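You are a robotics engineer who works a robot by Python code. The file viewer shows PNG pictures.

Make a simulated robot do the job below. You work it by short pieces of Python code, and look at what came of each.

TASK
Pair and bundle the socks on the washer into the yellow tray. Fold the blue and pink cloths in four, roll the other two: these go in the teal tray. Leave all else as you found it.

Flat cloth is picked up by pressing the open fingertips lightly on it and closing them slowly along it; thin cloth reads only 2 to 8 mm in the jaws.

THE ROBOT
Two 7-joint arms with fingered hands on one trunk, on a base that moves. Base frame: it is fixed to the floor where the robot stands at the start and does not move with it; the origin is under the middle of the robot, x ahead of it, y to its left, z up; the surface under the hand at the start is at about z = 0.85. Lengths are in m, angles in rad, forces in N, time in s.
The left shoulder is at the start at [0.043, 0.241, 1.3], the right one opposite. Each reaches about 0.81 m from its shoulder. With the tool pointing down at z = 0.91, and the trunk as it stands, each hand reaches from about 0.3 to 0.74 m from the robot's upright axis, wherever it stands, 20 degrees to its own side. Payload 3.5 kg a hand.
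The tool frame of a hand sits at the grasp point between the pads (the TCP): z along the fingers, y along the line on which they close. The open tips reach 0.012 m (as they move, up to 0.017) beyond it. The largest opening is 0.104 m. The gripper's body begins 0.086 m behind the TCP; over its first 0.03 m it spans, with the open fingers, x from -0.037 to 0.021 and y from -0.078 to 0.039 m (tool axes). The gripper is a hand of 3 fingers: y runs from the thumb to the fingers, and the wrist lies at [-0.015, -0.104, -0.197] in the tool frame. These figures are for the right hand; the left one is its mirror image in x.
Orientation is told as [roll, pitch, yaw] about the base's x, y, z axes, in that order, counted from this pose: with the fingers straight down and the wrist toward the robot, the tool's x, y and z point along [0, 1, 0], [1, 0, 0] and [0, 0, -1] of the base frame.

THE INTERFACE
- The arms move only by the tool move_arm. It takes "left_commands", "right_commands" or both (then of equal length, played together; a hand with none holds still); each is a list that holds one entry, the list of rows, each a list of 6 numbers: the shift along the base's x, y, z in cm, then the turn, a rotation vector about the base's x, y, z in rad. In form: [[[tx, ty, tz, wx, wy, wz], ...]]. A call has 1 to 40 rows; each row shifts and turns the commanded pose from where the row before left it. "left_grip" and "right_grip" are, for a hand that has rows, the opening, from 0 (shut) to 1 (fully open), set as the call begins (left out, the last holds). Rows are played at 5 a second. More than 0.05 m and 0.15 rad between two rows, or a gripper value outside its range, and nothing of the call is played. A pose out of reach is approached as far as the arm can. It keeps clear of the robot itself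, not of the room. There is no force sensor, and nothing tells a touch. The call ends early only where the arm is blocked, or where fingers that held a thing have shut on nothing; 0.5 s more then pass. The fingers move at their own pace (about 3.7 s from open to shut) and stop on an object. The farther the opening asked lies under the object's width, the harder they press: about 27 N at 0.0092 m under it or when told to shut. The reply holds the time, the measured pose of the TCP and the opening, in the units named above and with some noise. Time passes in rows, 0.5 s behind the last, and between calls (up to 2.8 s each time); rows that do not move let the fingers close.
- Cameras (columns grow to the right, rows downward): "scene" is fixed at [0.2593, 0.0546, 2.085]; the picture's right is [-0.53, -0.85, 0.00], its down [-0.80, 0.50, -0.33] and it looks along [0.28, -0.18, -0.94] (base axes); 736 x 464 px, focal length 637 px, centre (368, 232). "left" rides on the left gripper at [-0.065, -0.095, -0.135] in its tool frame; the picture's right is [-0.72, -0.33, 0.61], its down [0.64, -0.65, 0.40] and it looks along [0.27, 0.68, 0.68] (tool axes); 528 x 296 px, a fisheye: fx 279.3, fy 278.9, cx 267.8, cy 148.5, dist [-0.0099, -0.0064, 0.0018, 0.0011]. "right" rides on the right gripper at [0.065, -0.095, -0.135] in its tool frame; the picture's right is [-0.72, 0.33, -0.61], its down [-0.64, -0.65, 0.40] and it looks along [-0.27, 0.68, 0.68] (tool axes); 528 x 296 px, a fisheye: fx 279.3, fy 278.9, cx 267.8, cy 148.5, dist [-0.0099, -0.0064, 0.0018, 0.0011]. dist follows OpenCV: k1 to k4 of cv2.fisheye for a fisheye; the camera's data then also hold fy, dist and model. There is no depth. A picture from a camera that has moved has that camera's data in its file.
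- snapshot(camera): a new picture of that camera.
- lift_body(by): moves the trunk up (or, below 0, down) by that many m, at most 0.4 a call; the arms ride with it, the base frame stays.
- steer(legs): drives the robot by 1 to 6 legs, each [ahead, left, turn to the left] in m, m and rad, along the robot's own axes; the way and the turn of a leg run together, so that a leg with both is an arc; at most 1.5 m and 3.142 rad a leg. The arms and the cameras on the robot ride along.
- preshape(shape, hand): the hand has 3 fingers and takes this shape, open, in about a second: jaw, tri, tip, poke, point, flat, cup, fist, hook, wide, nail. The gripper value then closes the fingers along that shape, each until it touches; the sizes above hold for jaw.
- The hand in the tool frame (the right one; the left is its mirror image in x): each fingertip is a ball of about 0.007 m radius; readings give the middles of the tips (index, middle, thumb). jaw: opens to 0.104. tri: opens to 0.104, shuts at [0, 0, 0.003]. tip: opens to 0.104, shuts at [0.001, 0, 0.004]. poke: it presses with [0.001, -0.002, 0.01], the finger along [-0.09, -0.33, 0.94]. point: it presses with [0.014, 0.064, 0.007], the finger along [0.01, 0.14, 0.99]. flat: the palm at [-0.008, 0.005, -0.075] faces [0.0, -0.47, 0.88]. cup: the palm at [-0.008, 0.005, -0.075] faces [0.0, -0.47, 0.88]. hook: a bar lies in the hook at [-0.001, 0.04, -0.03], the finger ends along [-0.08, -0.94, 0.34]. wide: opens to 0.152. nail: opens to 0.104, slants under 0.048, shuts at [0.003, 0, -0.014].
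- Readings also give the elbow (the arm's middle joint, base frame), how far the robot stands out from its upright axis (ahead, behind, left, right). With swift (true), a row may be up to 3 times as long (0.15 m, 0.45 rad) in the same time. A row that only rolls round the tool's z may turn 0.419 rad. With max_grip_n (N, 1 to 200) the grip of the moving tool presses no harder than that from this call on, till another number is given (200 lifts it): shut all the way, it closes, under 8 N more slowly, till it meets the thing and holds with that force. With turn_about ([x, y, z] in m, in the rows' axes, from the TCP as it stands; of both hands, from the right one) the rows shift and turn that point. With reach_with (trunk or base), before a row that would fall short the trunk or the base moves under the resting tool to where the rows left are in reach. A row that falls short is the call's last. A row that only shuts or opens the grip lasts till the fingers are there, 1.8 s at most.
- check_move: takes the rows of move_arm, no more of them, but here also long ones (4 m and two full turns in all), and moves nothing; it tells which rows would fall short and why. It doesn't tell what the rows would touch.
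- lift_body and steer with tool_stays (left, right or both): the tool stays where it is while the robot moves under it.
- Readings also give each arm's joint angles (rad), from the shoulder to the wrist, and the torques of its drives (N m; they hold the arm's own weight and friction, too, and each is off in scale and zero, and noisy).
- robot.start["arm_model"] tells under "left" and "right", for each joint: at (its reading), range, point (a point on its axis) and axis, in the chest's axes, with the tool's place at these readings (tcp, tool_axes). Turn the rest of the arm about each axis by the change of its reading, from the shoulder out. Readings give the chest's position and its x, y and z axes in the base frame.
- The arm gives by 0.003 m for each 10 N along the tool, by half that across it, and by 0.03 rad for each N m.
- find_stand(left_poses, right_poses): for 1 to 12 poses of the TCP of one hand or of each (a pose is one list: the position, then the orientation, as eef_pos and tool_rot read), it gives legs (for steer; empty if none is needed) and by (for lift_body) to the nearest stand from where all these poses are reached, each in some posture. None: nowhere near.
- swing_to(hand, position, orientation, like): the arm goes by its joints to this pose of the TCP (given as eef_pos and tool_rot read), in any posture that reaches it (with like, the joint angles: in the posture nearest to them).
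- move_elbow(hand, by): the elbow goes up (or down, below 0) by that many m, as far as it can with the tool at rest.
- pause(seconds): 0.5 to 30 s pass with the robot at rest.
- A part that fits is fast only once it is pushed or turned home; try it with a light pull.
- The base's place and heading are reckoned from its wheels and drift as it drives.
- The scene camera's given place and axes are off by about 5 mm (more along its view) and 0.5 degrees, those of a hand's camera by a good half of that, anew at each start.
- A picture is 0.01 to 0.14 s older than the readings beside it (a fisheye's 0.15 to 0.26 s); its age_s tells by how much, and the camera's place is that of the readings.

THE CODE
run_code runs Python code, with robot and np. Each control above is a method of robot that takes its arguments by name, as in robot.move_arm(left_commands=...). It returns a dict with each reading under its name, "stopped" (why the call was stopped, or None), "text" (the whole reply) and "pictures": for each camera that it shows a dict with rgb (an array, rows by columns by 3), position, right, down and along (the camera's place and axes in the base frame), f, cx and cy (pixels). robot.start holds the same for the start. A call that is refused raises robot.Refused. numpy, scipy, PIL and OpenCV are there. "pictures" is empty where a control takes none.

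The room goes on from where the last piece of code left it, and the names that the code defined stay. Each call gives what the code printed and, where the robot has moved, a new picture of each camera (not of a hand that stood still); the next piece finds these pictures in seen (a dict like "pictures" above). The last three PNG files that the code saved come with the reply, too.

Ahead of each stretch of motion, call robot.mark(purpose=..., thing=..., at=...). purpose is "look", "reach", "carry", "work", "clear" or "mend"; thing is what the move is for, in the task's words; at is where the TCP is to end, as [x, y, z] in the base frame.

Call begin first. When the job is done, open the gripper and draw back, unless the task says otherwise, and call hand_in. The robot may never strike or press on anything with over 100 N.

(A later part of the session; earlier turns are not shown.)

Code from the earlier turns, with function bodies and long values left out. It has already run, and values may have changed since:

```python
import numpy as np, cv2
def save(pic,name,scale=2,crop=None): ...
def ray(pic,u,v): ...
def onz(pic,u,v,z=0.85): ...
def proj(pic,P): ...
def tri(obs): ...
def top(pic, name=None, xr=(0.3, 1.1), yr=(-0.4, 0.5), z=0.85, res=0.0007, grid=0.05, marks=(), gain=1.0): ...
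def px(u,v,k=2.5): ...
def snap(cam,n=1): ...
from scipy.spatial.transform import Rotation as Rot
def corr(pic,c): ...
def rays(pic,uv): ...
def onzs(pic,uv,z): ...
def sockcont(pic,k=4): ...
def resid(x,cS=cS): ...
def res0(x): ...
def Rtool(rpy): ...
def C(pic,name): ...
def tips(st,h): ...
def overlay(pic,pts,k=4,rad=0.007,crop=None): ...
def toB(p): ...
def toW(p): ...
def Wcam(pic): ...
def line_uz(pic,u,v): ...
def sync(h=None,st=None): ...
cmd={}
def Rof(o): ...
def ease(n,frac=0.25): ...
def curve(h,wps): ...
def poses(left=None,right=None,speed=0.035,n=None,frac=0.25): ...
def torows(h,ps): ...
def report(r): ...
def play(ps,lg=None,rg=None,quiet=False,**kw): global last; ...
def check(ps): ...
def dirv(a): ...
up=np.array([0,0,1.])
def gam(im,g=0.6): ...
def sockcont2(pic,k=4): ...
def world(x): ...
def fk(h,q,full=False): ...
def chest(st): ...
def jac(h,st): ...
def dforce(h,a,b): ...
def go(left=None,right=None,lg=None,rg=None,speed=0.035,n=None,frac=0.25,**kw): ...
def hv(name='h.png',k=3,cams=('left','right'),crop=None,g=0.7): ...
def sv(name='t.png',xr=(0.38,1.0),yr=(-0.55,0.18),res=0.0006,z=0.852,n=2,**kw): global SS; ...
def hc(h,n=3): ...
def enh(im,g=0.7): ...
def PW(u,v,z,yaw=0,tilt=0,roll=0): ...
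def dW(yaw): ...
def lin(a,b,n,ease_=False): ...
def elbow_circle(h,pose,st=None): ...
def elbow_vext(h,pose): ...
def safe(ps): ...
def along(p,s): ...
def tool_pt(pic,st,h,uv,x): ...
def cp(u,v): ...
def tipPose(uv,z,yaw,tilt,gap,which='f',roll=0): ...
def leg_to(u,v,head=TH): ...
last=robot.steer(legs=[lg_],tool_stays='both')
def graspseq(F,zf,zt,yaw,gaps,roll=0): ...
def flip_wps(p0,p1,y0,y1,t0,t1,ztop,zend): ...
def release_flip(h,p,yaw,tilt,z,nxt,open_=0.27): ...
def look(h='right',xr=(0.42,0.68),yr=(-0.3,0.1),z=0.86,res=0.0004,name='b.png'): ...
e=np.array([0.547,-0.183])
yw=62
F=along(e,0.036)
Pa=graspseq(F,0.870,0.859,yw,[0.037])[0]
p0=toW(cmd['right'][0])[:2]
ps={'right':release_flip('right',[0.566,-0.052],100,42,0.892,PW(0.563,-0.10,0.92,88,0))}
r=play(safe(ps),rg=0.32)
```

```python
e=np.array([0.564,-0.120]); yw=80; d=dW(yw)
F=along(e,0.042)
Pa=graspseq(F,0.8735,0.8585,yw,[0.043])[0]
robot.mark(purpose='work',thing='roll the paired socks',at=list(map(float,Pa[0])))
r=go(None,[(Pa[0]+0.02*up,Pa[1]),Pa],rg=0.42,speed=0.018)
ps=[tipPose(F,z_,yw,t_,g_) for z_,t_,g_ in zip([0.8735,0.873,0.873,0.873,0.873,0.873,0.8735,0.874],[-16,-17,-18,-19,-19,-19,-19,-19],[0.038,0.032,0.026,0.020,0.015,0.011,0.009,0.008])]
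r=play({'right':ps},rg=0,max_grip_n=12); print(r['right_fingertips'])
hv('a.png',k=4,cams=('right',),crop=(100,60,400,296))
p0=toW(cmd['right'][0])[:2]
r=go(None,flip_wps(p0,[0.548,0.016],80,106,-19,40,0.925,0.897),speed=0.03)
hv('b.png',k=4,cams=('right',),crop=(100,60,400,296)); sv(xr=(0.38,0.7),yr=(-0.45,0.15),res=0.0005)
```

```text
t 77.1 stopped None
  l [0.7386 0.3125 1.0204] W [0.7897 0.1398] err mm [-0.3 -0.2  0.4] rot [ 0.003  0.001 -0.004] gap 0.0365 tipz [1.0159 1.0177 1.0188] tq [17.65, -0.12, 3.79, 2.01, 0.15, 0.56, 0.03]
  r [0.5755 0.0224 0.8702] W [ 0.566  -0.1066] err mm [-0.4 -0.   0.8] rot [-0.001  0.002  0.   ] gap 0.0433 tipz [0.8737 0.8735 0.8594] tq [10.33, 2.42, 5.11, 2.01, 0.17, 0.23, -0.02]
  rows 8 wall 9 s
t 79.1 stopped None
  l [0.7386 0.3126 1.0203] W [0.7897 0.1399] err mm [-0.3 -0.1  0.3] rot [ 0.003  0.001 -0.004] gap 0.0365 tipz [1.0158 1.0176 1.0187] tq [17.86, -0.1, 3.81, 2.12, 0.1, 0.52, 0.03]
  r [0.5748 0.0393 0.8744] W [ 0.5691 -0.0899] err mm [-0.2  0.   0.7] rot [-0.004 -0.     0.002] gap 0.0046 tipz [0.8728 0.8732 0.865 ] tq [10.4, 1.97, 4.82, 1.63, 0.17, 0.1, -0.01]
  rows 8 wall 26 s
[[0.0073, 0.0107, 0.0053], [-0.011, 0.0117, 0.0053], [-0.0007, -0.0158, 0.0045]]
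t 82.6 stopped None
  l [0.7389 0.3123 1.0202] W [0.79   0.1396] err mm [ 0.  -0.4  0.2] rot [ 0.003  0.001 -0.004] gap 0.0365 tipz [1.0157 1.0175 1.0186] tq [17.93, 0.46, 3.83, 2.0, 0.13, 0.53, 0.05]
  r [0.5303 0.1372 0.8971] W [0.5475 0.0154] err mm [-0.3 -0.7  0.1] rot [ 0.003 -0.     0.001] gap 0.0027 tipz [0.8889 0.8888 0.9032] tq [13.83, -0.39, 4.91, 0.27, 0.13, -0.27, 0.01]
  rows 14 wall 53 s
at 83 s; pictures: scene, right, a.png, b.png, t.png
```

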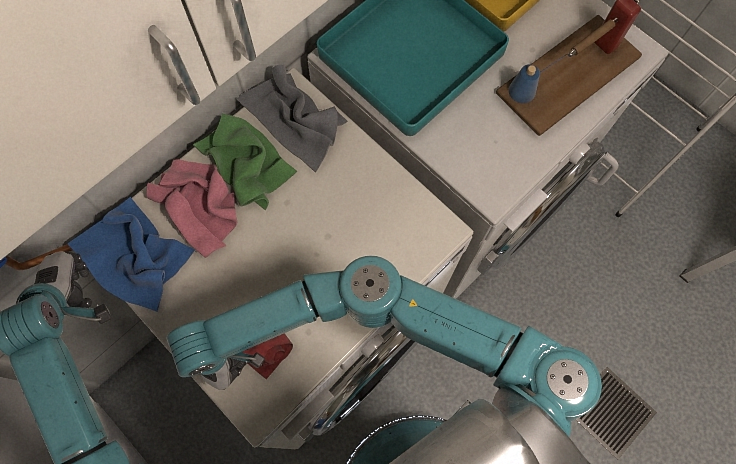

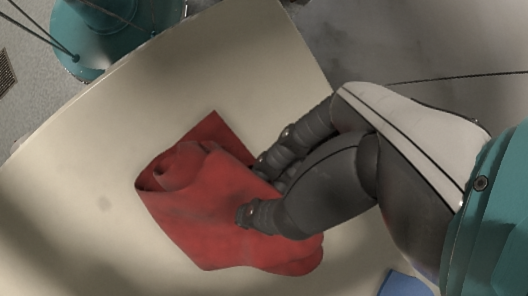

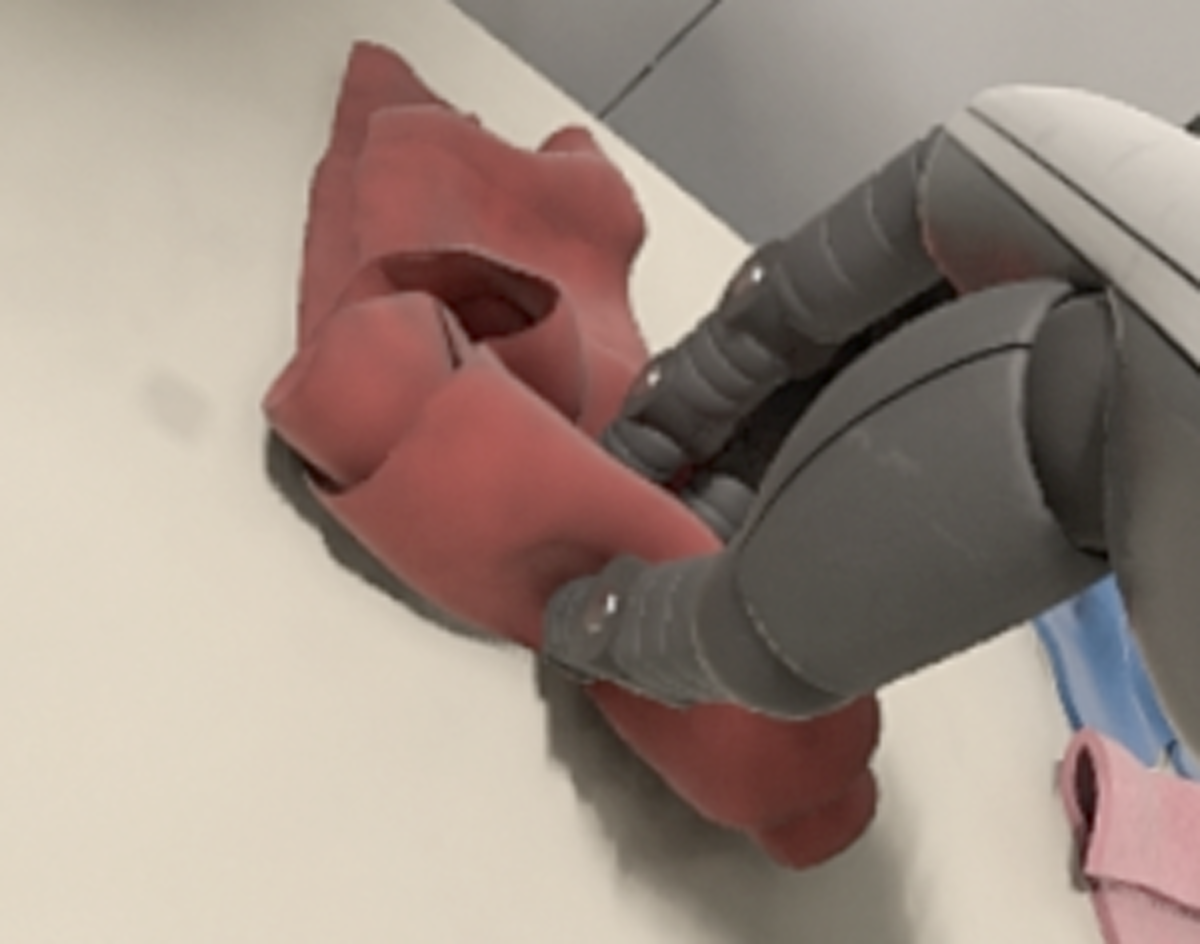

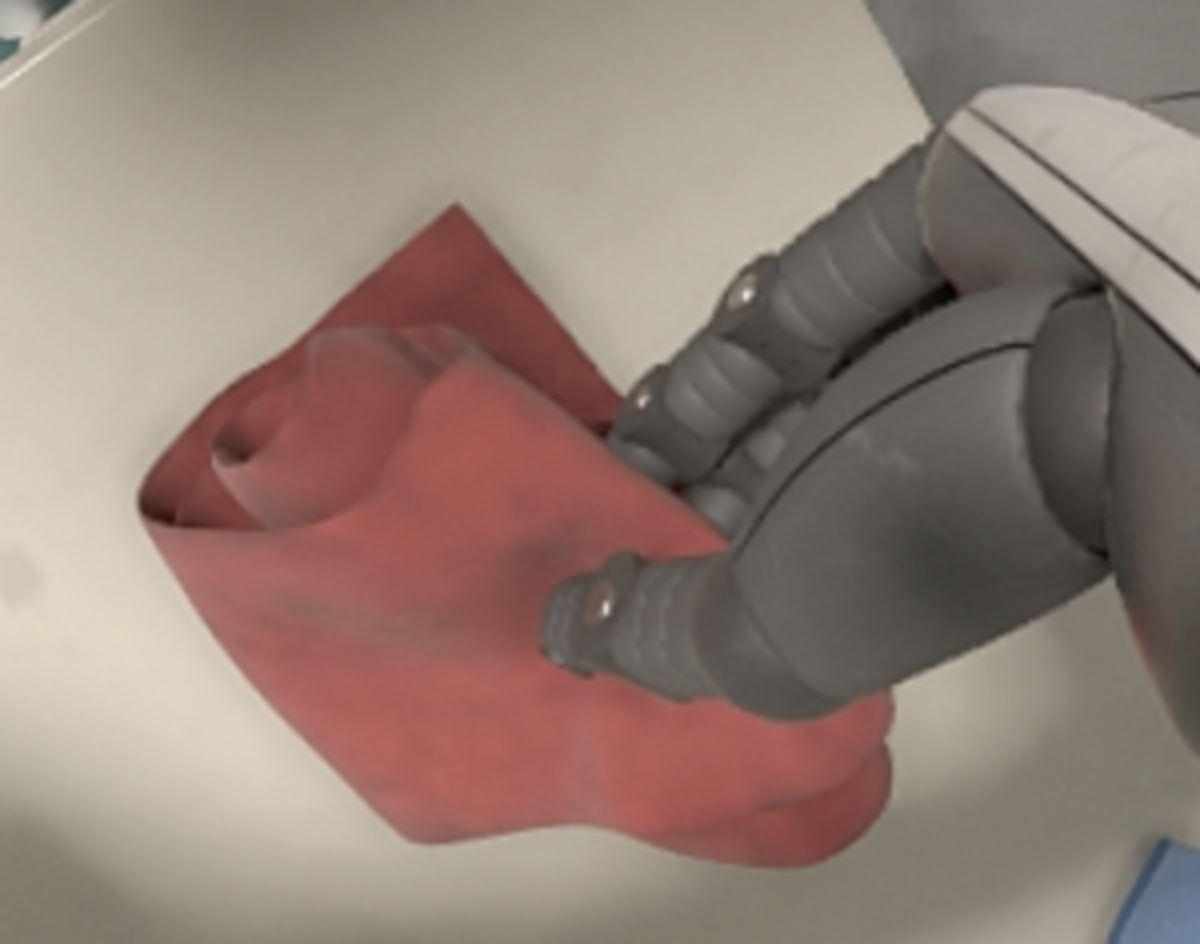

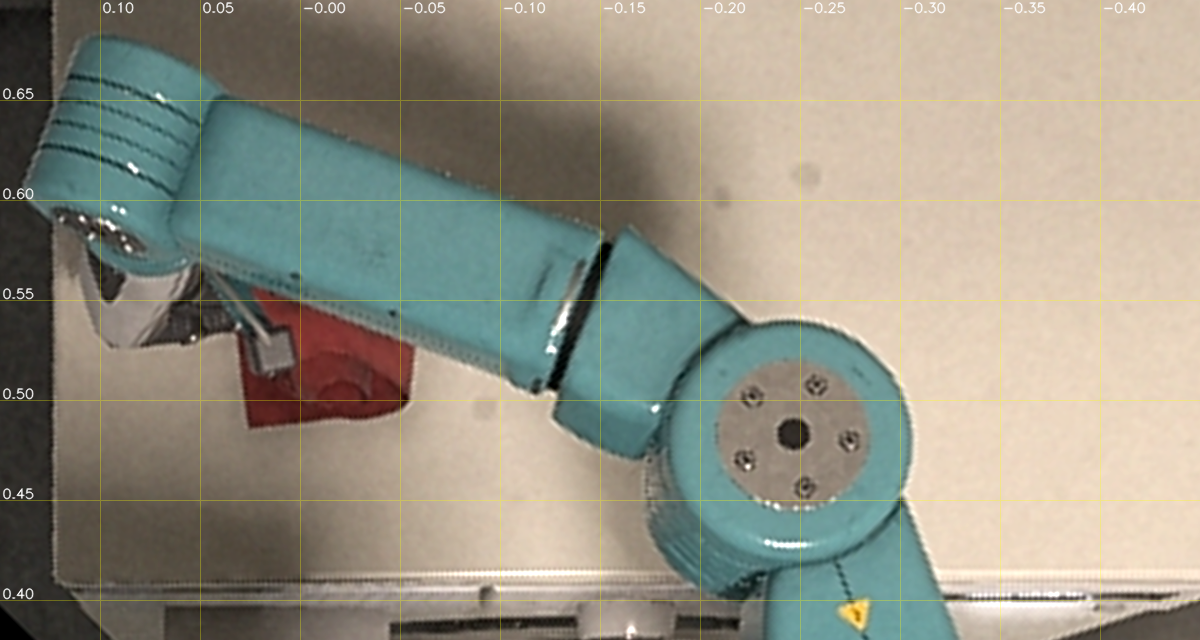

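```python
p=np.array([0.548,0.016]);dd=dW(106)
robot.mark(purpose='reach',thing='sock bundle',at=list(map(float,PW(0.55,-0.01,0.93)[0])))
ps=lin(cmd['right'],PW(*(p+0.006*dd),0.893,106,38),3)
r=play(safe({'right':ps}),rg=0.28,quiet=True)
r=go(None,[PW(*(p+0.008*dd),0.925,104,25),PW(0.55,-0.008,0.935,95,0)],rg=0.92,n=12)
look(xr=(0.44,0.68),yr=(-0.14,0.12),res=0.0003); sv(xr=(0.38,0.7),yr=(-0.45,0.15),res=0.0005)
```

```text
t 86.7 stopped None
  l [0.7388 0.3127 1.0202] W [0.7899 0.14  ] err mm [-0.1 -0.   0.2] rot [ 0.003  0.001 -0.004] gap 0.0365 tipz [1.0157 1.0175 1.0186] tq [17.94, -0.13, 3.72, 2.11, 0.15, 0.52, 0.04]
  r [0.5376 0.1146 0.9349] W [ 0.5496 -0.0082] err mm [-0.3 -0.3 -0.1] rot [ 0.001 -0.003  0.002] gap 0.0951 tipz [0.9305 0.9309 0.9319] tq [13.57, -0.21, 6.01, 1.13, 0.42, 0.23, 0.06]
  rows 12 wall 15 s
at 87 s; pictures: scene, right, b.png, t.png
```

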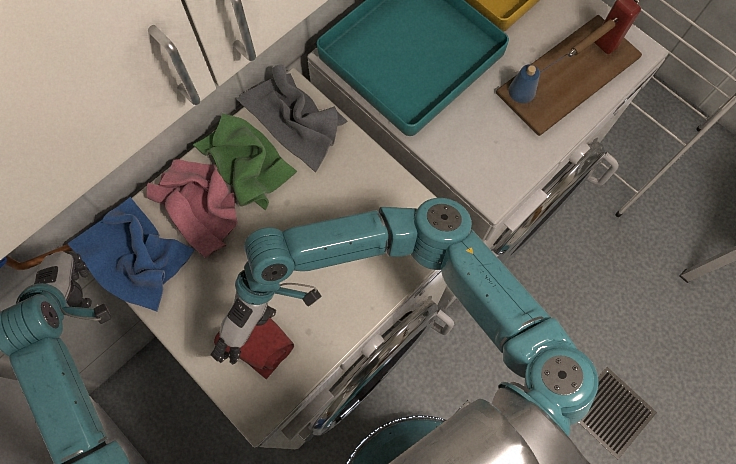

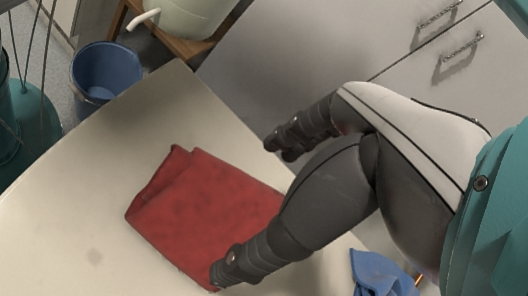

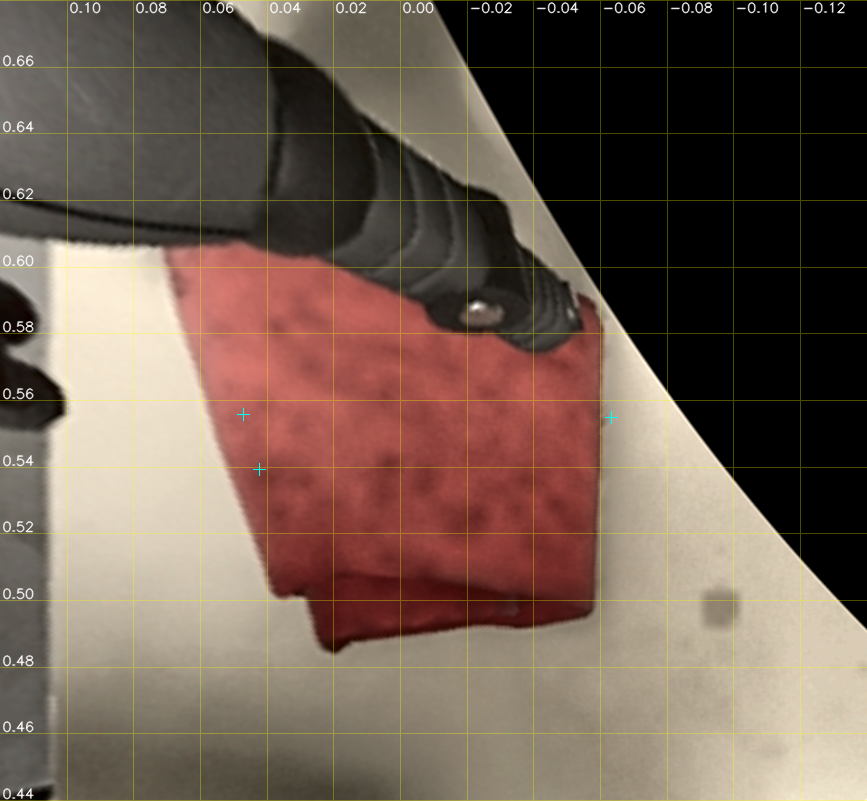

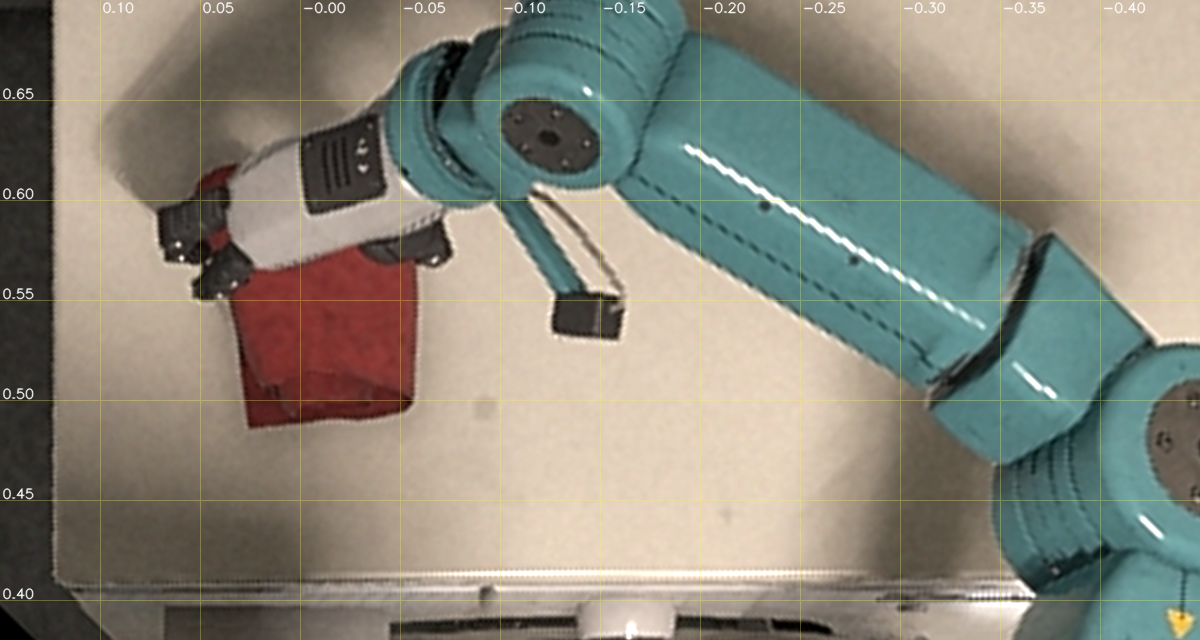

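```python
gb=np.array([0.548,-0.011])
robot.mark(purpose='reach',thing='sock bundle',at=list(map(float,PW(*gb,0.862)[0])))
r=go(None,[PW(*gb,0.90,96),PW(*gb,0.8625,96)],rg=1.0,speed=0.018)
hv('a.png',k=3,cams=('right',),crop=(60,60,400,296))
r=play({'right':[PW(*gb,0.8625,96)]*14},rg=0.2,max_grip_n=10); print(r['right_fingertips'])
hv('b.png',k=3,cams=('right',),crop=(60,60,400,296)); sv(xr=(0.38,0.7),yr=(-0.45,0.15),res=0.0005)
```

```text
t 88.4 stopped None
  l [0.7388 0.3126 1.0203] W [0.7899 0.1399] err mm [-0.1 -0.1  0.3] rot [ 0.003  0.001 -0.004] gap 0.0365 tipz [1.0158 1.0176 1.0187] tq [17.56, 0.21, 3.98, 1.92, 0.14, 0.52, 0.06]
  r [0.5359 0.1117 0.8622] W [ 0.5473 -0.0107] err mm [-0.7  0.2 -0.3] rot [ 0.001 -0.002 -0.002] gap 0.0974 tipz [0.8591 0.8576 0.8609] tq [13.09, -0.34, 6.04, 1.16, 0.48, 0.17, -0.01]
  rows 6 wall 9 s
t 93.2 stopped None
  l [0.7387 0.3126 1.0203] W [0.7898 0.1399] err mm [-0.2 -0.1  0.3] rot [ 0.003  0.001 -0.004] gap 0.0365 tipz [1.0158 1.0176 1.0187] tq [17.79, 0.01, 3.86, 1.94, 0.15, 0.52, 0.0]
  r [0.5363 0.1114 0.8625] W [ 0.5476 -0.0111] err mm [-0.3 -0.1  0. ] rot [ 0.001 -0.002 -0.004] gap 0.0179 tipz [0.8585 0.8588 0.8588] tq [12.56, -0.4, 5.66, 1.4, 0.38, 0.21, 0.01]
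  rows 14 wall 60 s
[[0.006, 0.0163, 0.004], [-0.0112, 0.0161, 0.0037], [-0.0008, -0.016, 0.0037]]
at 94 s; pictures: scene, right, a.png, b.png, t.png
```

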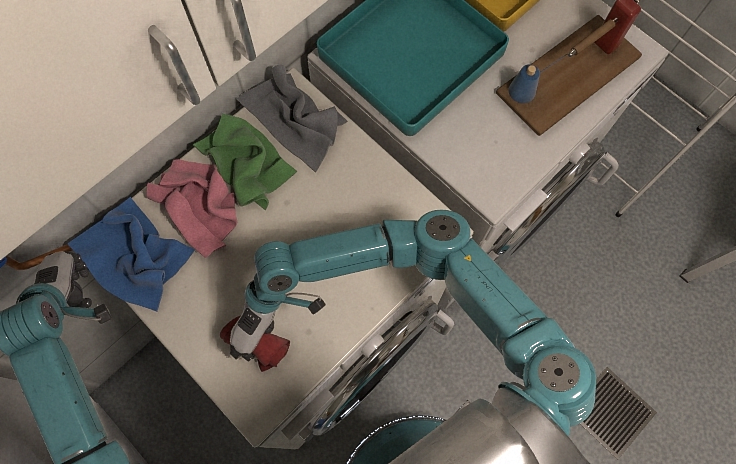

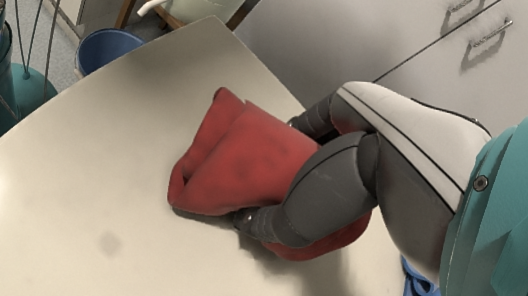

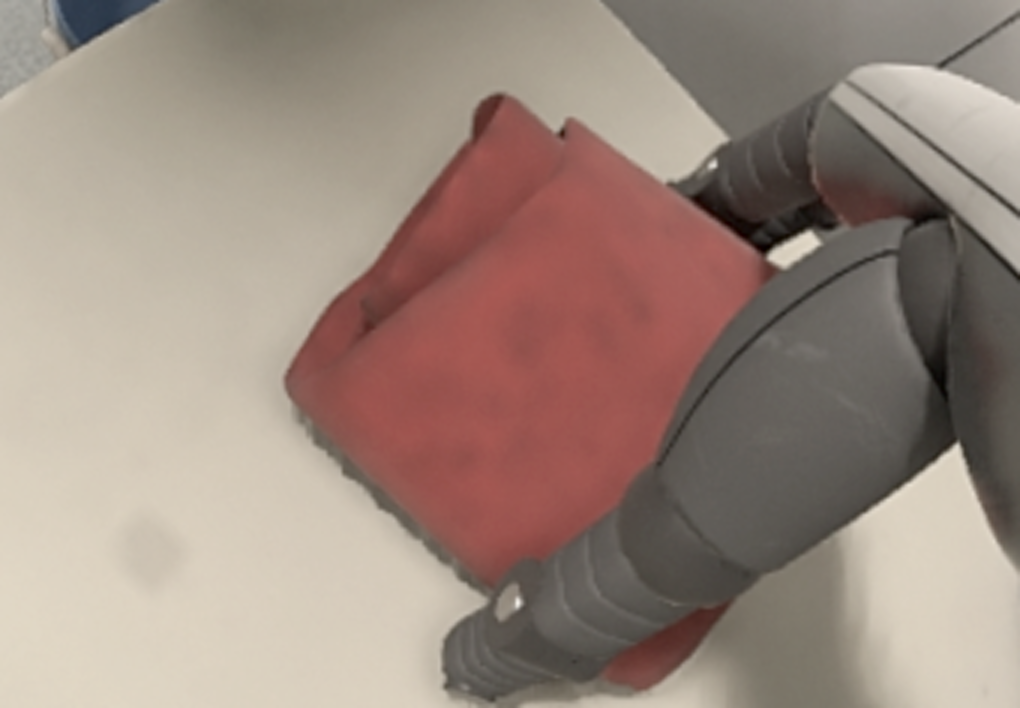

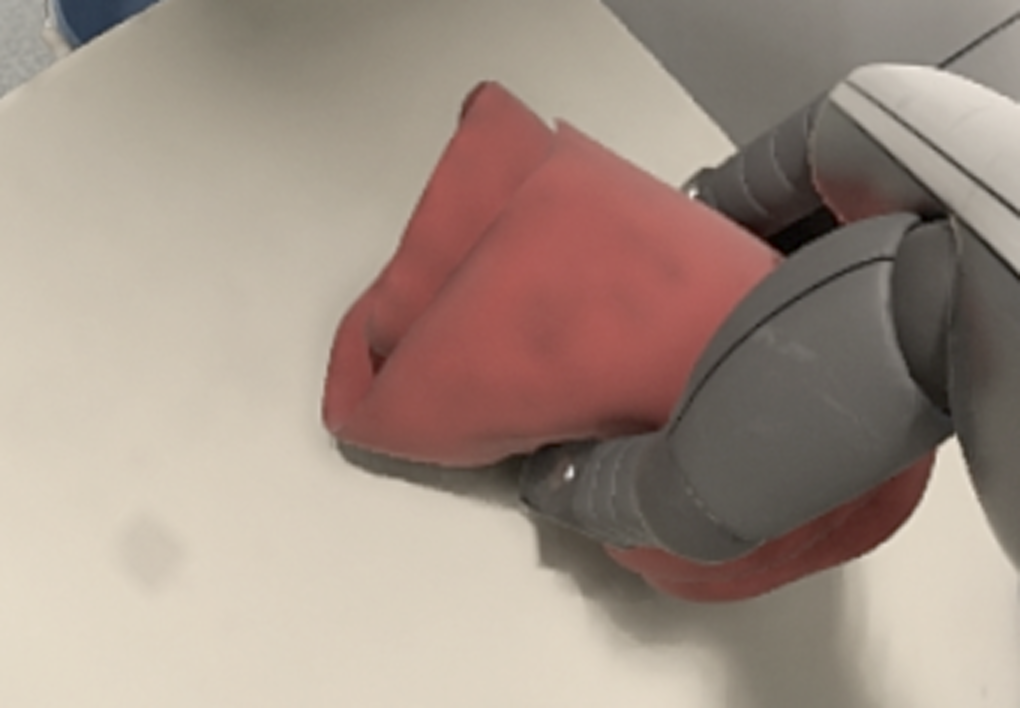

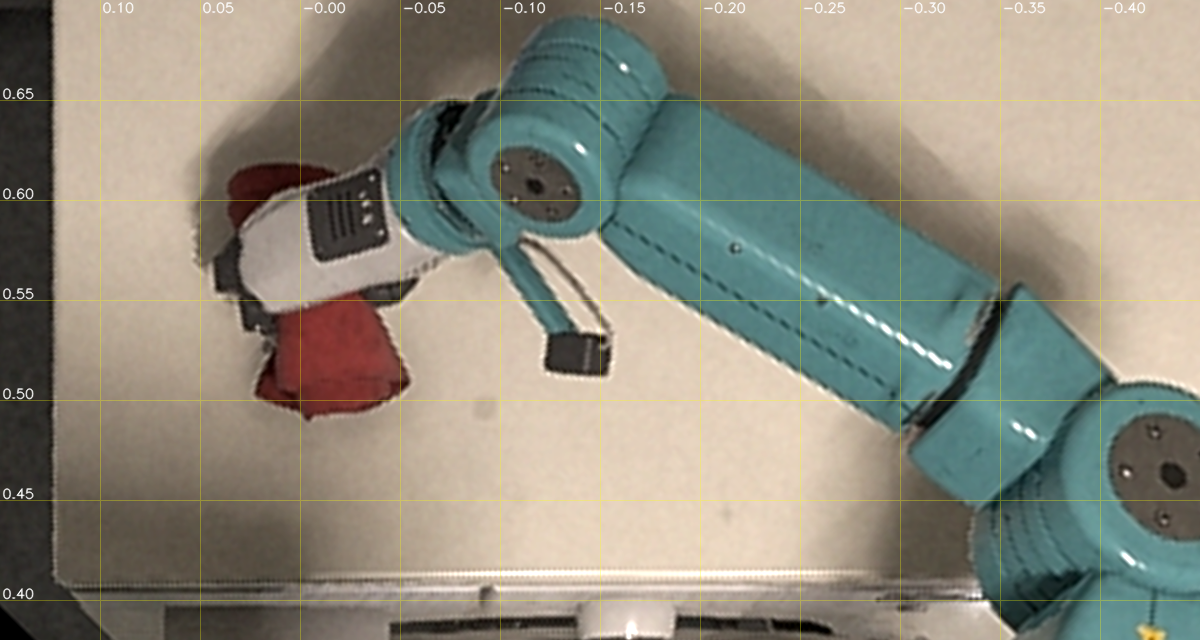

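```python
robot.mark(purpose='carry',thing='sock bundle to the yellow tray',at=list(map(float,PW(0.80,-0.98,0.88)[0])))
r=go(None,[PW(*gb,0.91,94),PW(0.58,-0.12,1.0,60),PW(0.69,-0.31,1.06,8)],rg=0.13,speed=0.042)
hv('b.png',k=2.5)
```

```text
t 96.8 stopped None
  l [0.7388 0.3126 1.0201] W [0.7899 0.1399] err mm [-0.1 -0.1  0.1] rot [ 0.003  0.001 -0.004] gap 0.0365 tipz [1.0156 1.0174 1.0185] tq [17.88, -0.1, 3.91, 2.06, 0.15, 0.5, 0.04]
  r [ 0.7413 -0.1481  1.0597] W [ 0.6896 -0.3098] err mm [-0.5  0.1 -0.3] rot [ 0.001  0.003 -0.002] gap 0.0104 tipz [1.056  1.0557 1.0563] tq [13.17, 0.87, 6.09, 0.2, -0.23, 0.48, -0.02]
  rows 14 wall 46 s
at 97 s; pictures: scene, right, b.png
```

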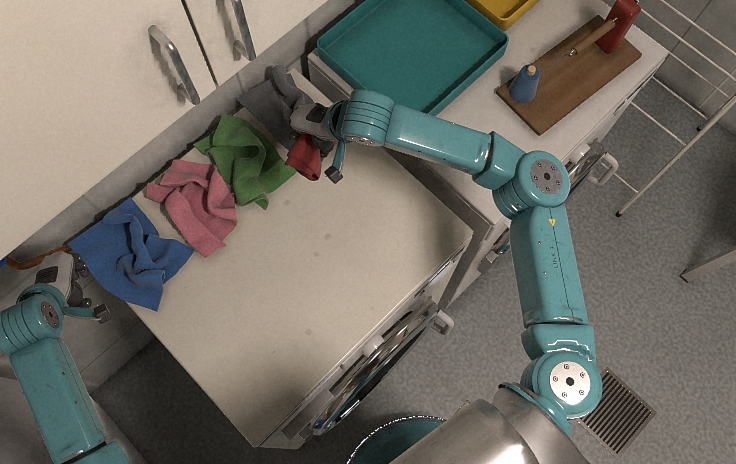

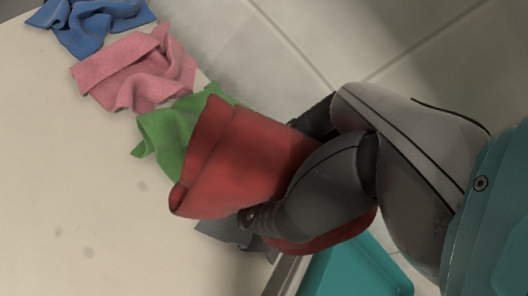

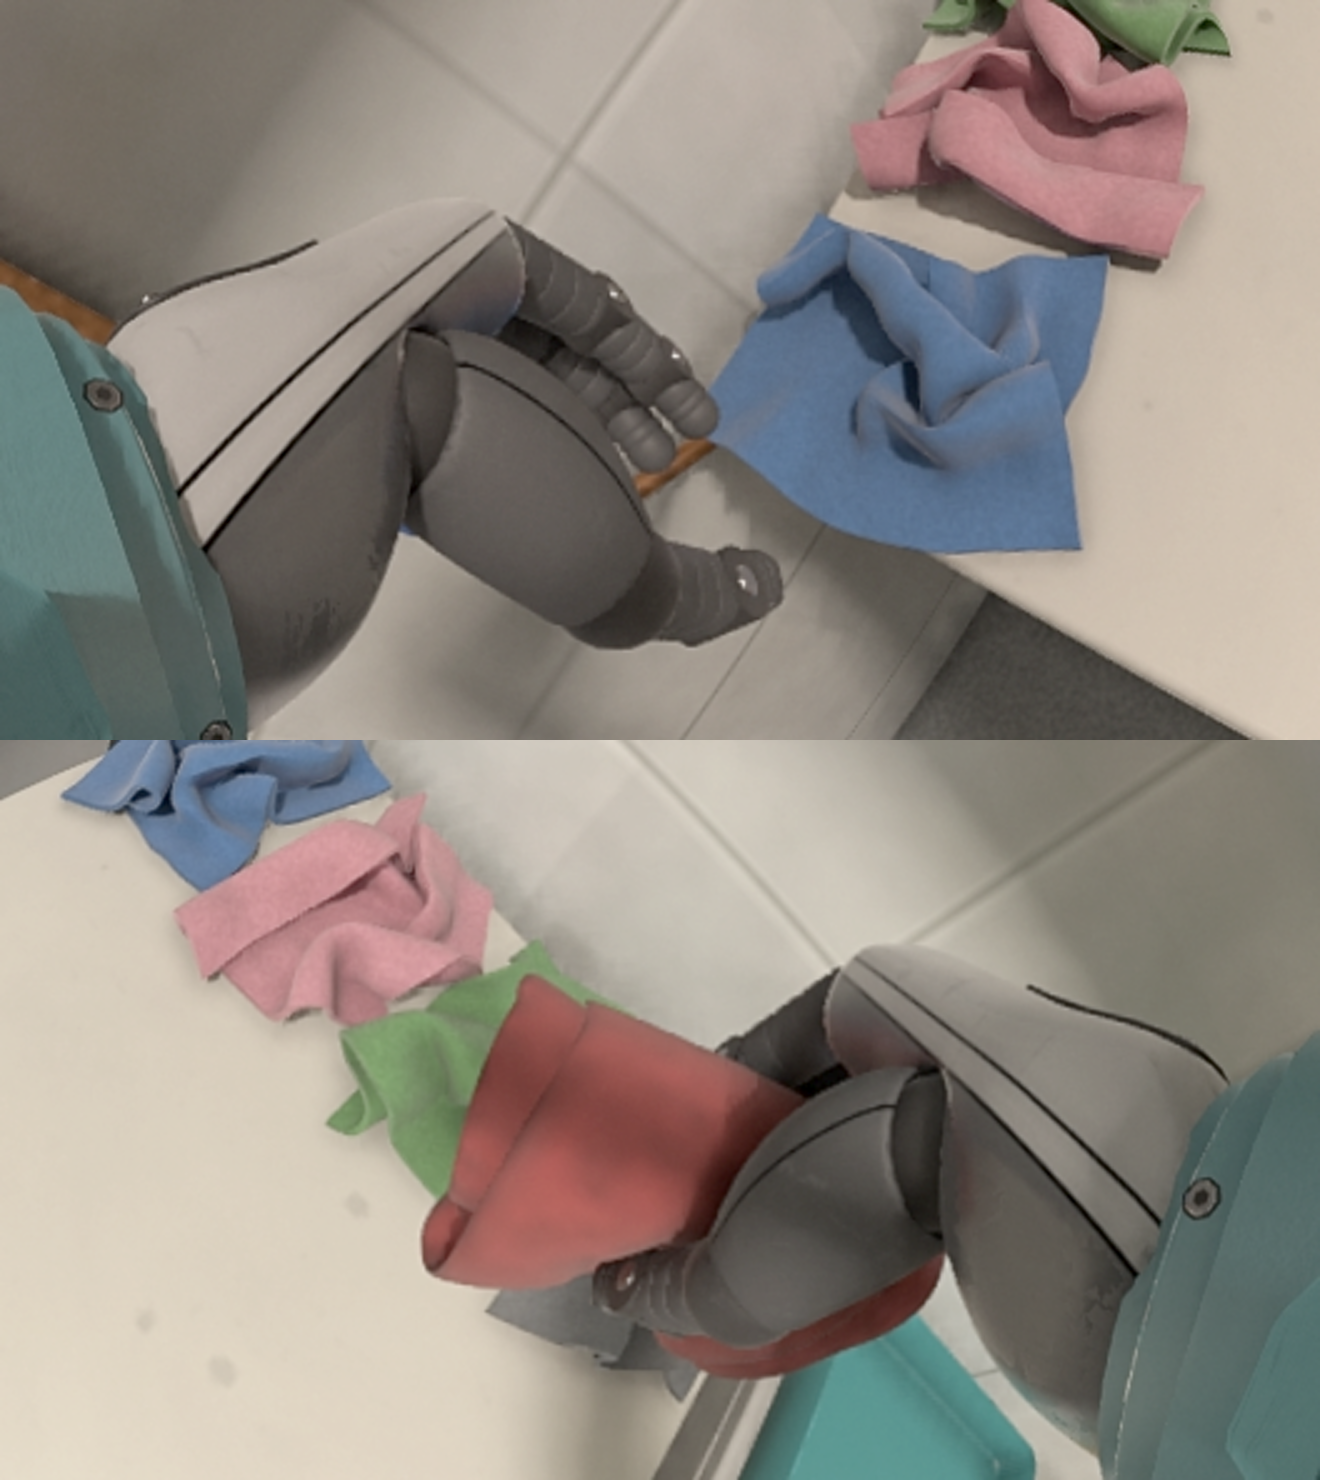

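```python
KEEP={'L_blue1':hc('left',4),'R_pink1':hc('right',4),'S_clean':Wcam(C(snap('scene',5),'scene'))}
print(toW(last['right_elbow']),last['stands out'])
lg_=leg_to(0.065,-0.64); print(lg_)
last=robot.steer(legs=[lg_]); sync(); report(last); print(last['robot x, y, heading'],toW(last['left_elbow']),toW(last['right_elbow']))
hv('b.png',k=2.5)
```

```text
[ 0.3607 -0.4724  1.164 ] [0.8, 0.24, 0.36, 0.51]
[0.009759850927364746, -0.6039388436223314, -0.0010000000000000009]
t 117.2 stopped None
  l [ 0.8754 -0.2579  1.0203] W [ 0.7958 -0.4467] err mm [0. 0. 0.] rot [0. 0. 0.] gap 0.0365 tipz [1.0158 1.0176 1.0187] tq [17.7, 0.22, 3.81, 1.98, 0.13, 0.49, 0.06]
  r [ 0.8726 -0.7189  1.0595] W [ 0.6902 -0.8955] err mm [0. 0. 0.] rot [0. 0. 0.] gap 0.0104 tipz [1.0558 1.0555 1.0561] tq [13.38, 0.03, 6.09, 0.03, -0.14, 0.43, 0.03]
[0.1916, -0.582, 0.212] [ 0.4405 -0.3255  1.165 ] [ 0.3597 -1.0548  1.164 ]
at 117 s; pictures: scene, right, left, b.png
```

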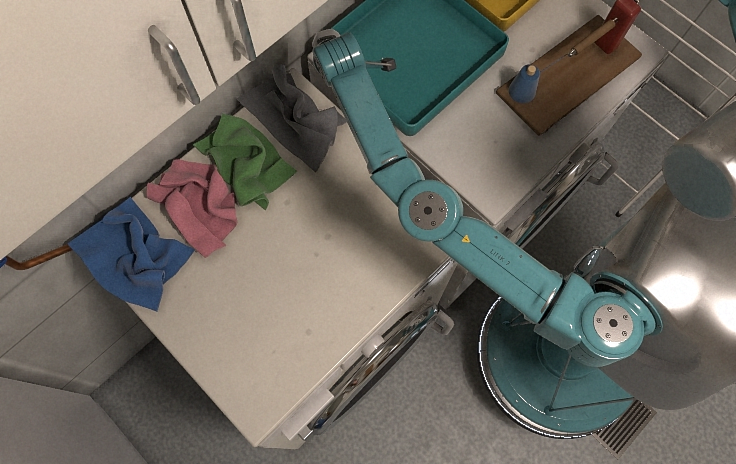

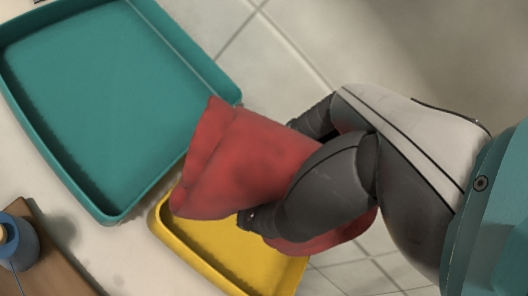

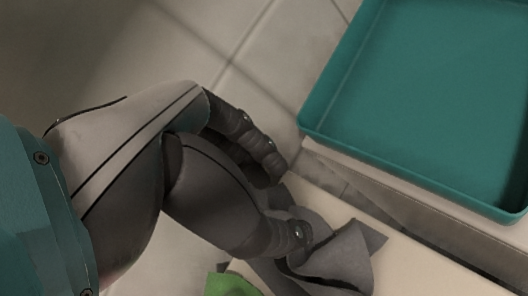

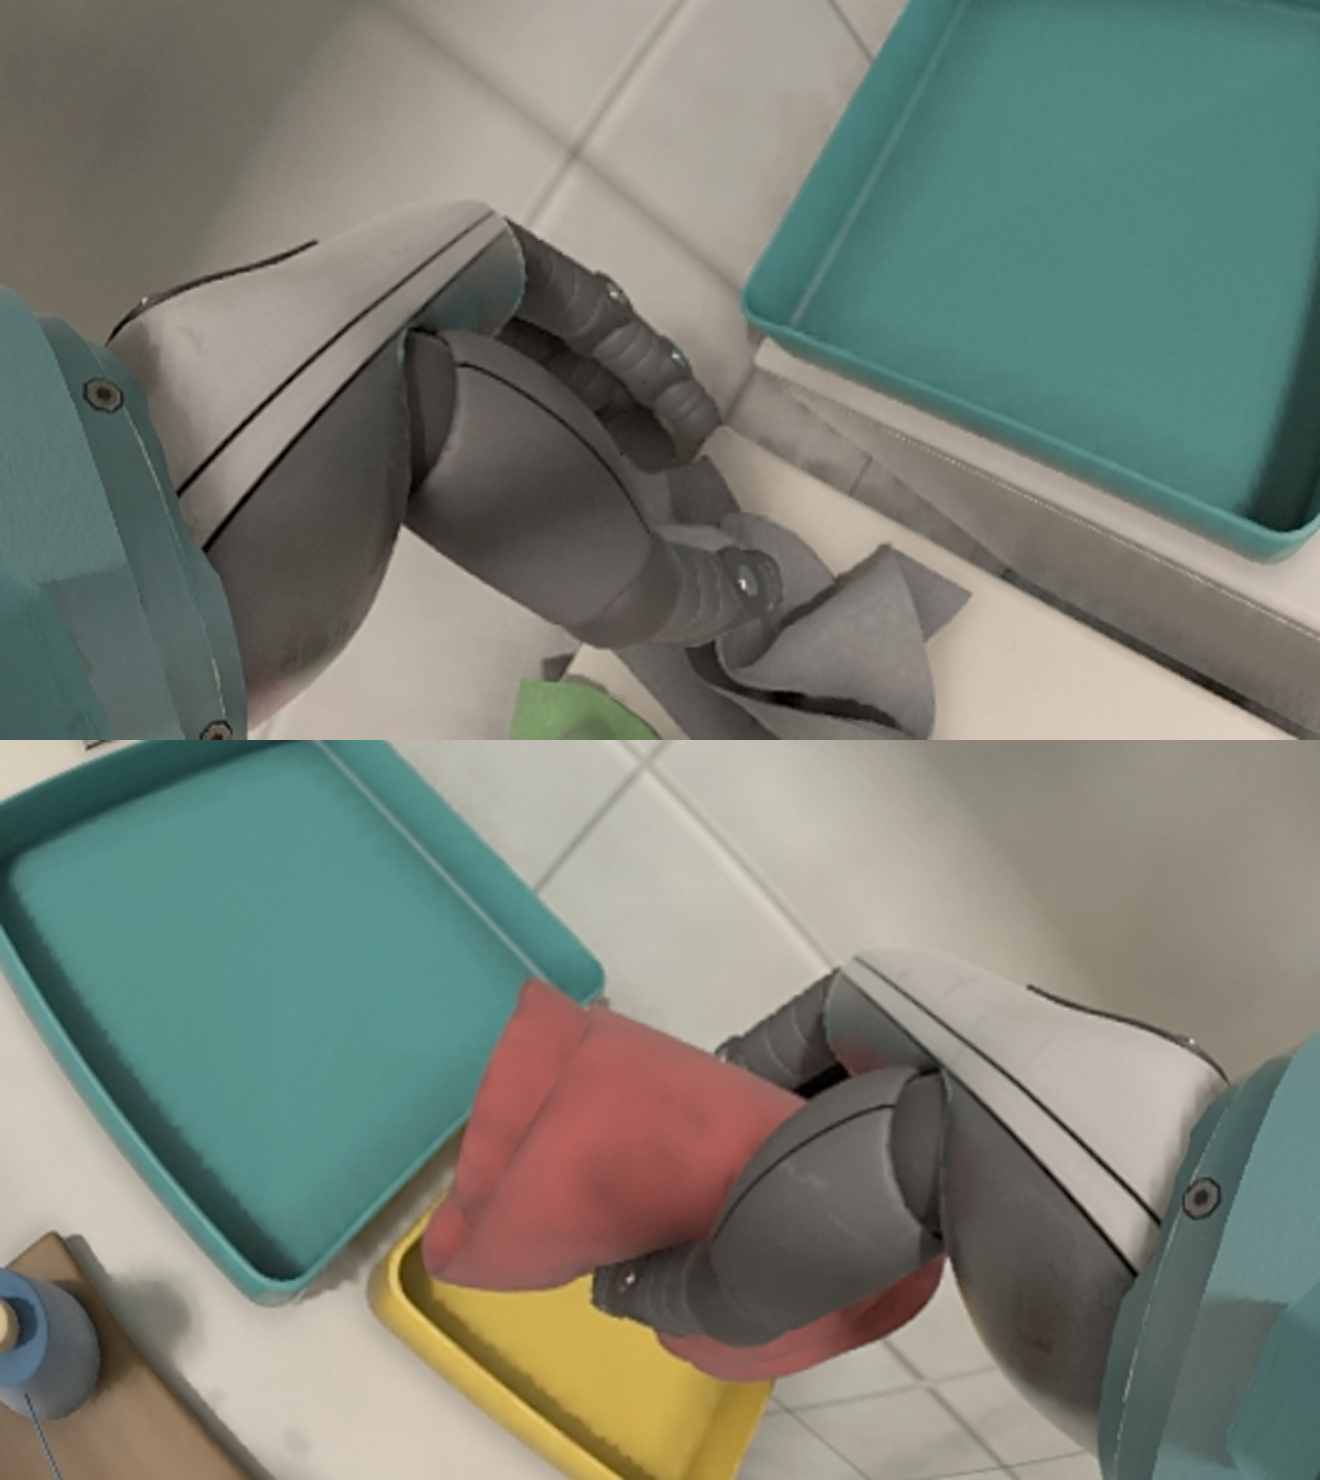

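```python
report(last)
Rw=hc('right',4);Lw=hc('left',4);Sw=KEEP['S_clean']
KEEP['R_tray']=Rw;KEEP['L_tray']=Lw
top(Rw,'a.png',xr=(0.45,1.05),yr=(-1.2,-0.45),res=0.0007,z=0.89)
top(Sw,'b.png',xr=(0.45,1.05),yr=(-1.2,-0.45),res=0.0007,z=0.89)
top(Lw,'t.png',xr=(0.6,1.05),yr=(-0.95,-0.3),res=0.0007,z=0.89)
def p2(u,v,off=0): return px(u,v-off)
for nm,o in {'teal FR rim':[(Sw,*px(1271,95)),(Rw,*p2(268,1292,740))],'yellow FL rim':[(Sw,*px(1255,48)),(Rw,*p2(390,1265,740))],
 'board BL':[(Sw,*px(1240,229)),(Rw,*p2(52,1231,740))],'spot':[(Sw,*px(1331,123)),(Rw,*p2(297,1441,740))],'cone top':[(Sw,*px(1328,173)),(Rw,*p2(-5,1325,740))],
 'teal FL rim':[(Sw,*px(1020,314)),(Lw,*p2(1285,541))],'teal BL rim':[(Sw,*px(796,105)),(Lw,*p2(745,305))],'grey corner':[(Sw,*px(867,305)),(Lw,*p2(970,594))]}.items():
    print(nm,tri(o))
```

```text
t 117.2 stopped None
  l [ 0.8754 -0.2579  1.0203] W [ 0.7958 -0.4467] err mm [0. 0. 0.] rot [0. 0. 0.] gap 0.0365 tipz [1.0158 1.0176 1.0187] tq [17.7, 0.22, 3.81, 1.98, 0.13, 0.49, 0.06]
  r [ 0.8726 -0.7189  1.0595] W [ 0.6902 -0.8955] err mm [0. 0. 0.] rot [0. 0. 0.] gap 0.0104 tipz [1.0558 1.0555 1.0561] tq [13.38, 0.03, 6.09, 0.03, -0.14, 0.43, 0.03]
teal FR rim (array([ 0.6471, -0.8335,  0.9205]), [0.0042, 0.0042])
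yellow FL rim (array([ 0.6927, -0.8627,  0.9163]), [0.0024, 0.0024])
board BL (array([ 0.5938, -0.7435,  0.8722]), [0.0003, 0.0003])
spot (array([ 0.6108, -0.8851,  0.8713]), [0.0005, 0.0005])
cone top (array([ 0.5546, -0.7805,  0.9623]), [0.0, 0.0])
teal FL rim (array([ 0.6582, -0.5235,  0.9109]), [0.0041, 0.0041])
teal BL rim (array([ 0.9355, -0.5305,  0.9035]), [0.0065, 0.0065])
grey corner (array([ 0.7661, -0.4558,  0.8742]), [0.0003, 0.0003])
at 118 s; pictures: a.png, b.png, t.png
```

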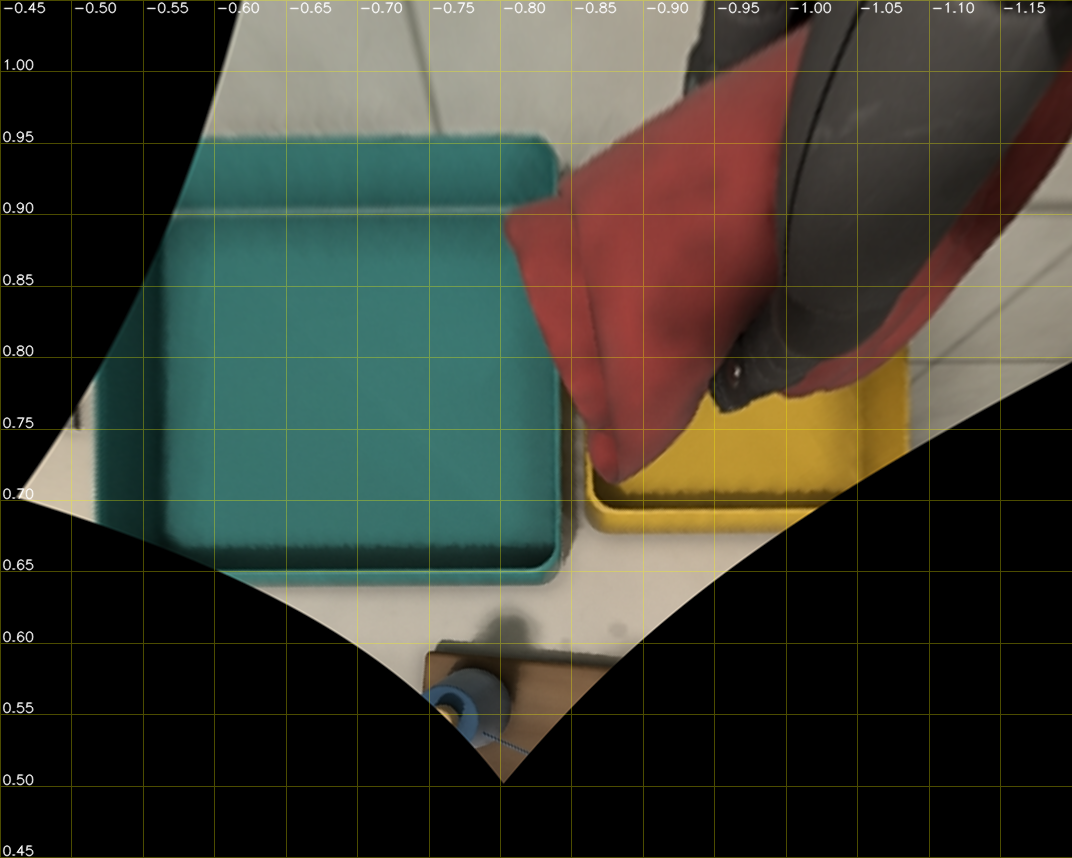

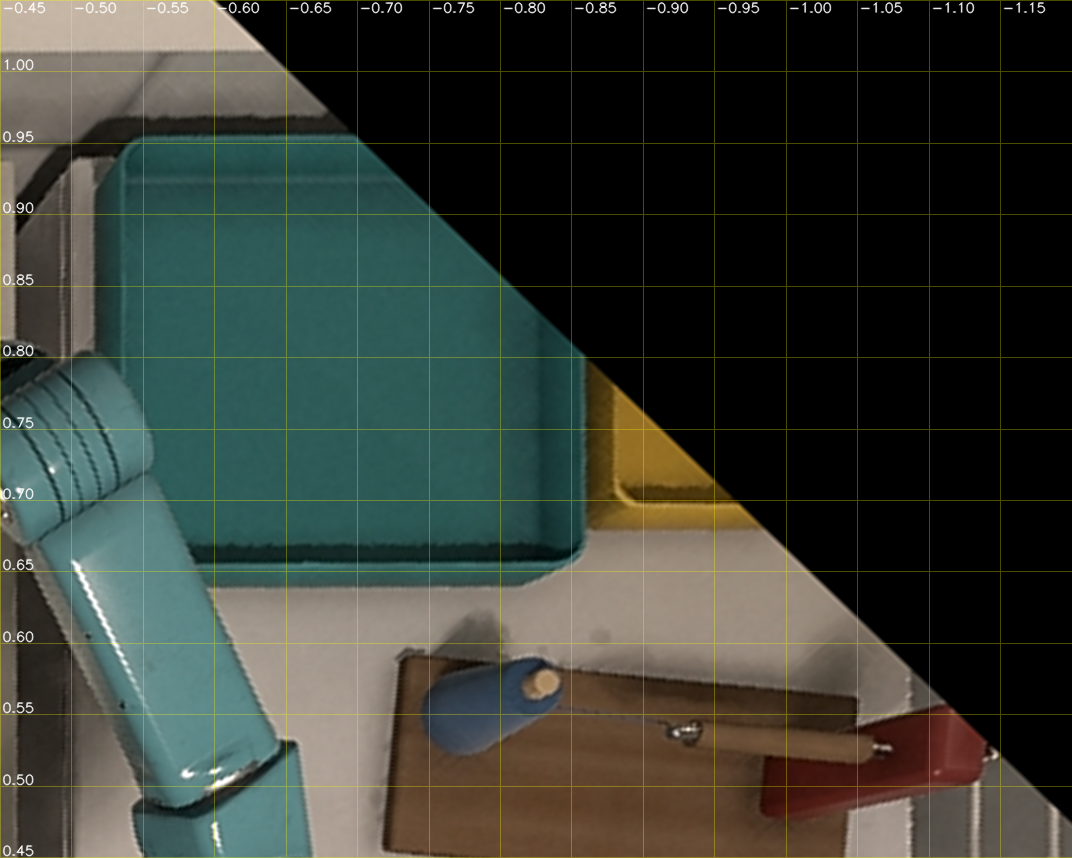

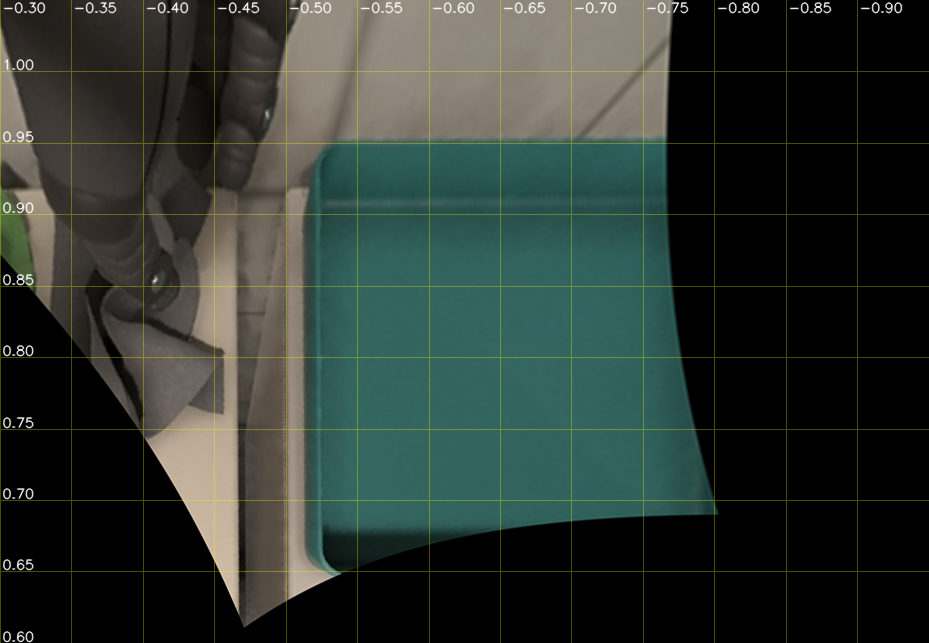

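```python
robot.mark(purpose='carry',thing='sock bundle to the yellow tray',at=list(map(float,PW(0.788,-0.968,0.868)[0])))
r=go(None,[PW(0.77,-0.955,1.0,2,-3),PW(0.788,-0.968,0.92,0,-5)],speed=0.035)
def arm(h):
    c,Rc_=chest(last);p,Rt,pts,axs=fk(h,last[h+'_joint angles'],True); return toW(c+pts@Rc_.T)
print(arm('right'))
Rw=hc('right',3); top(Rw,'a.png',xr=(0.6,1.05),yr=(-1.2,-0.75),res=0.0006,z=0.89,marks=toW(tips(last,'right')))
```

```text
Traceback (most recent call last):
  File "code42", line 3, in <module>
    r=go(None,[PW(0.77,-0.955,1.0,2,-3),PW(0.788,-0.968,0.92,0,-5)],speed=0.035)
  File "code11", line 26, in go
    return play(safe(poses(left,right,speed,n,frac)),lg,rg,**kw)
                ~~~~^^^^^^^^^^^^^^^^^^^^^^^^^^^^^^^^
  File "code20", line 10, in safe
    if min(e)<-1.03: raise RuntimeError('right elbow near rack %s'%np.round(e,3))
                     ^^^^^^^^^^^^^^^^^^^^^^^^^^^^^^^^^^^^^^^^^^^^^^^^^^^^^^^^^^^^
RuntimeError: right elbow near rack [-1.057 -1.048 -1.039 -1.03  -1.025 -1.019 -1.015 -1.014]
at 118 s; pictures: scene
```

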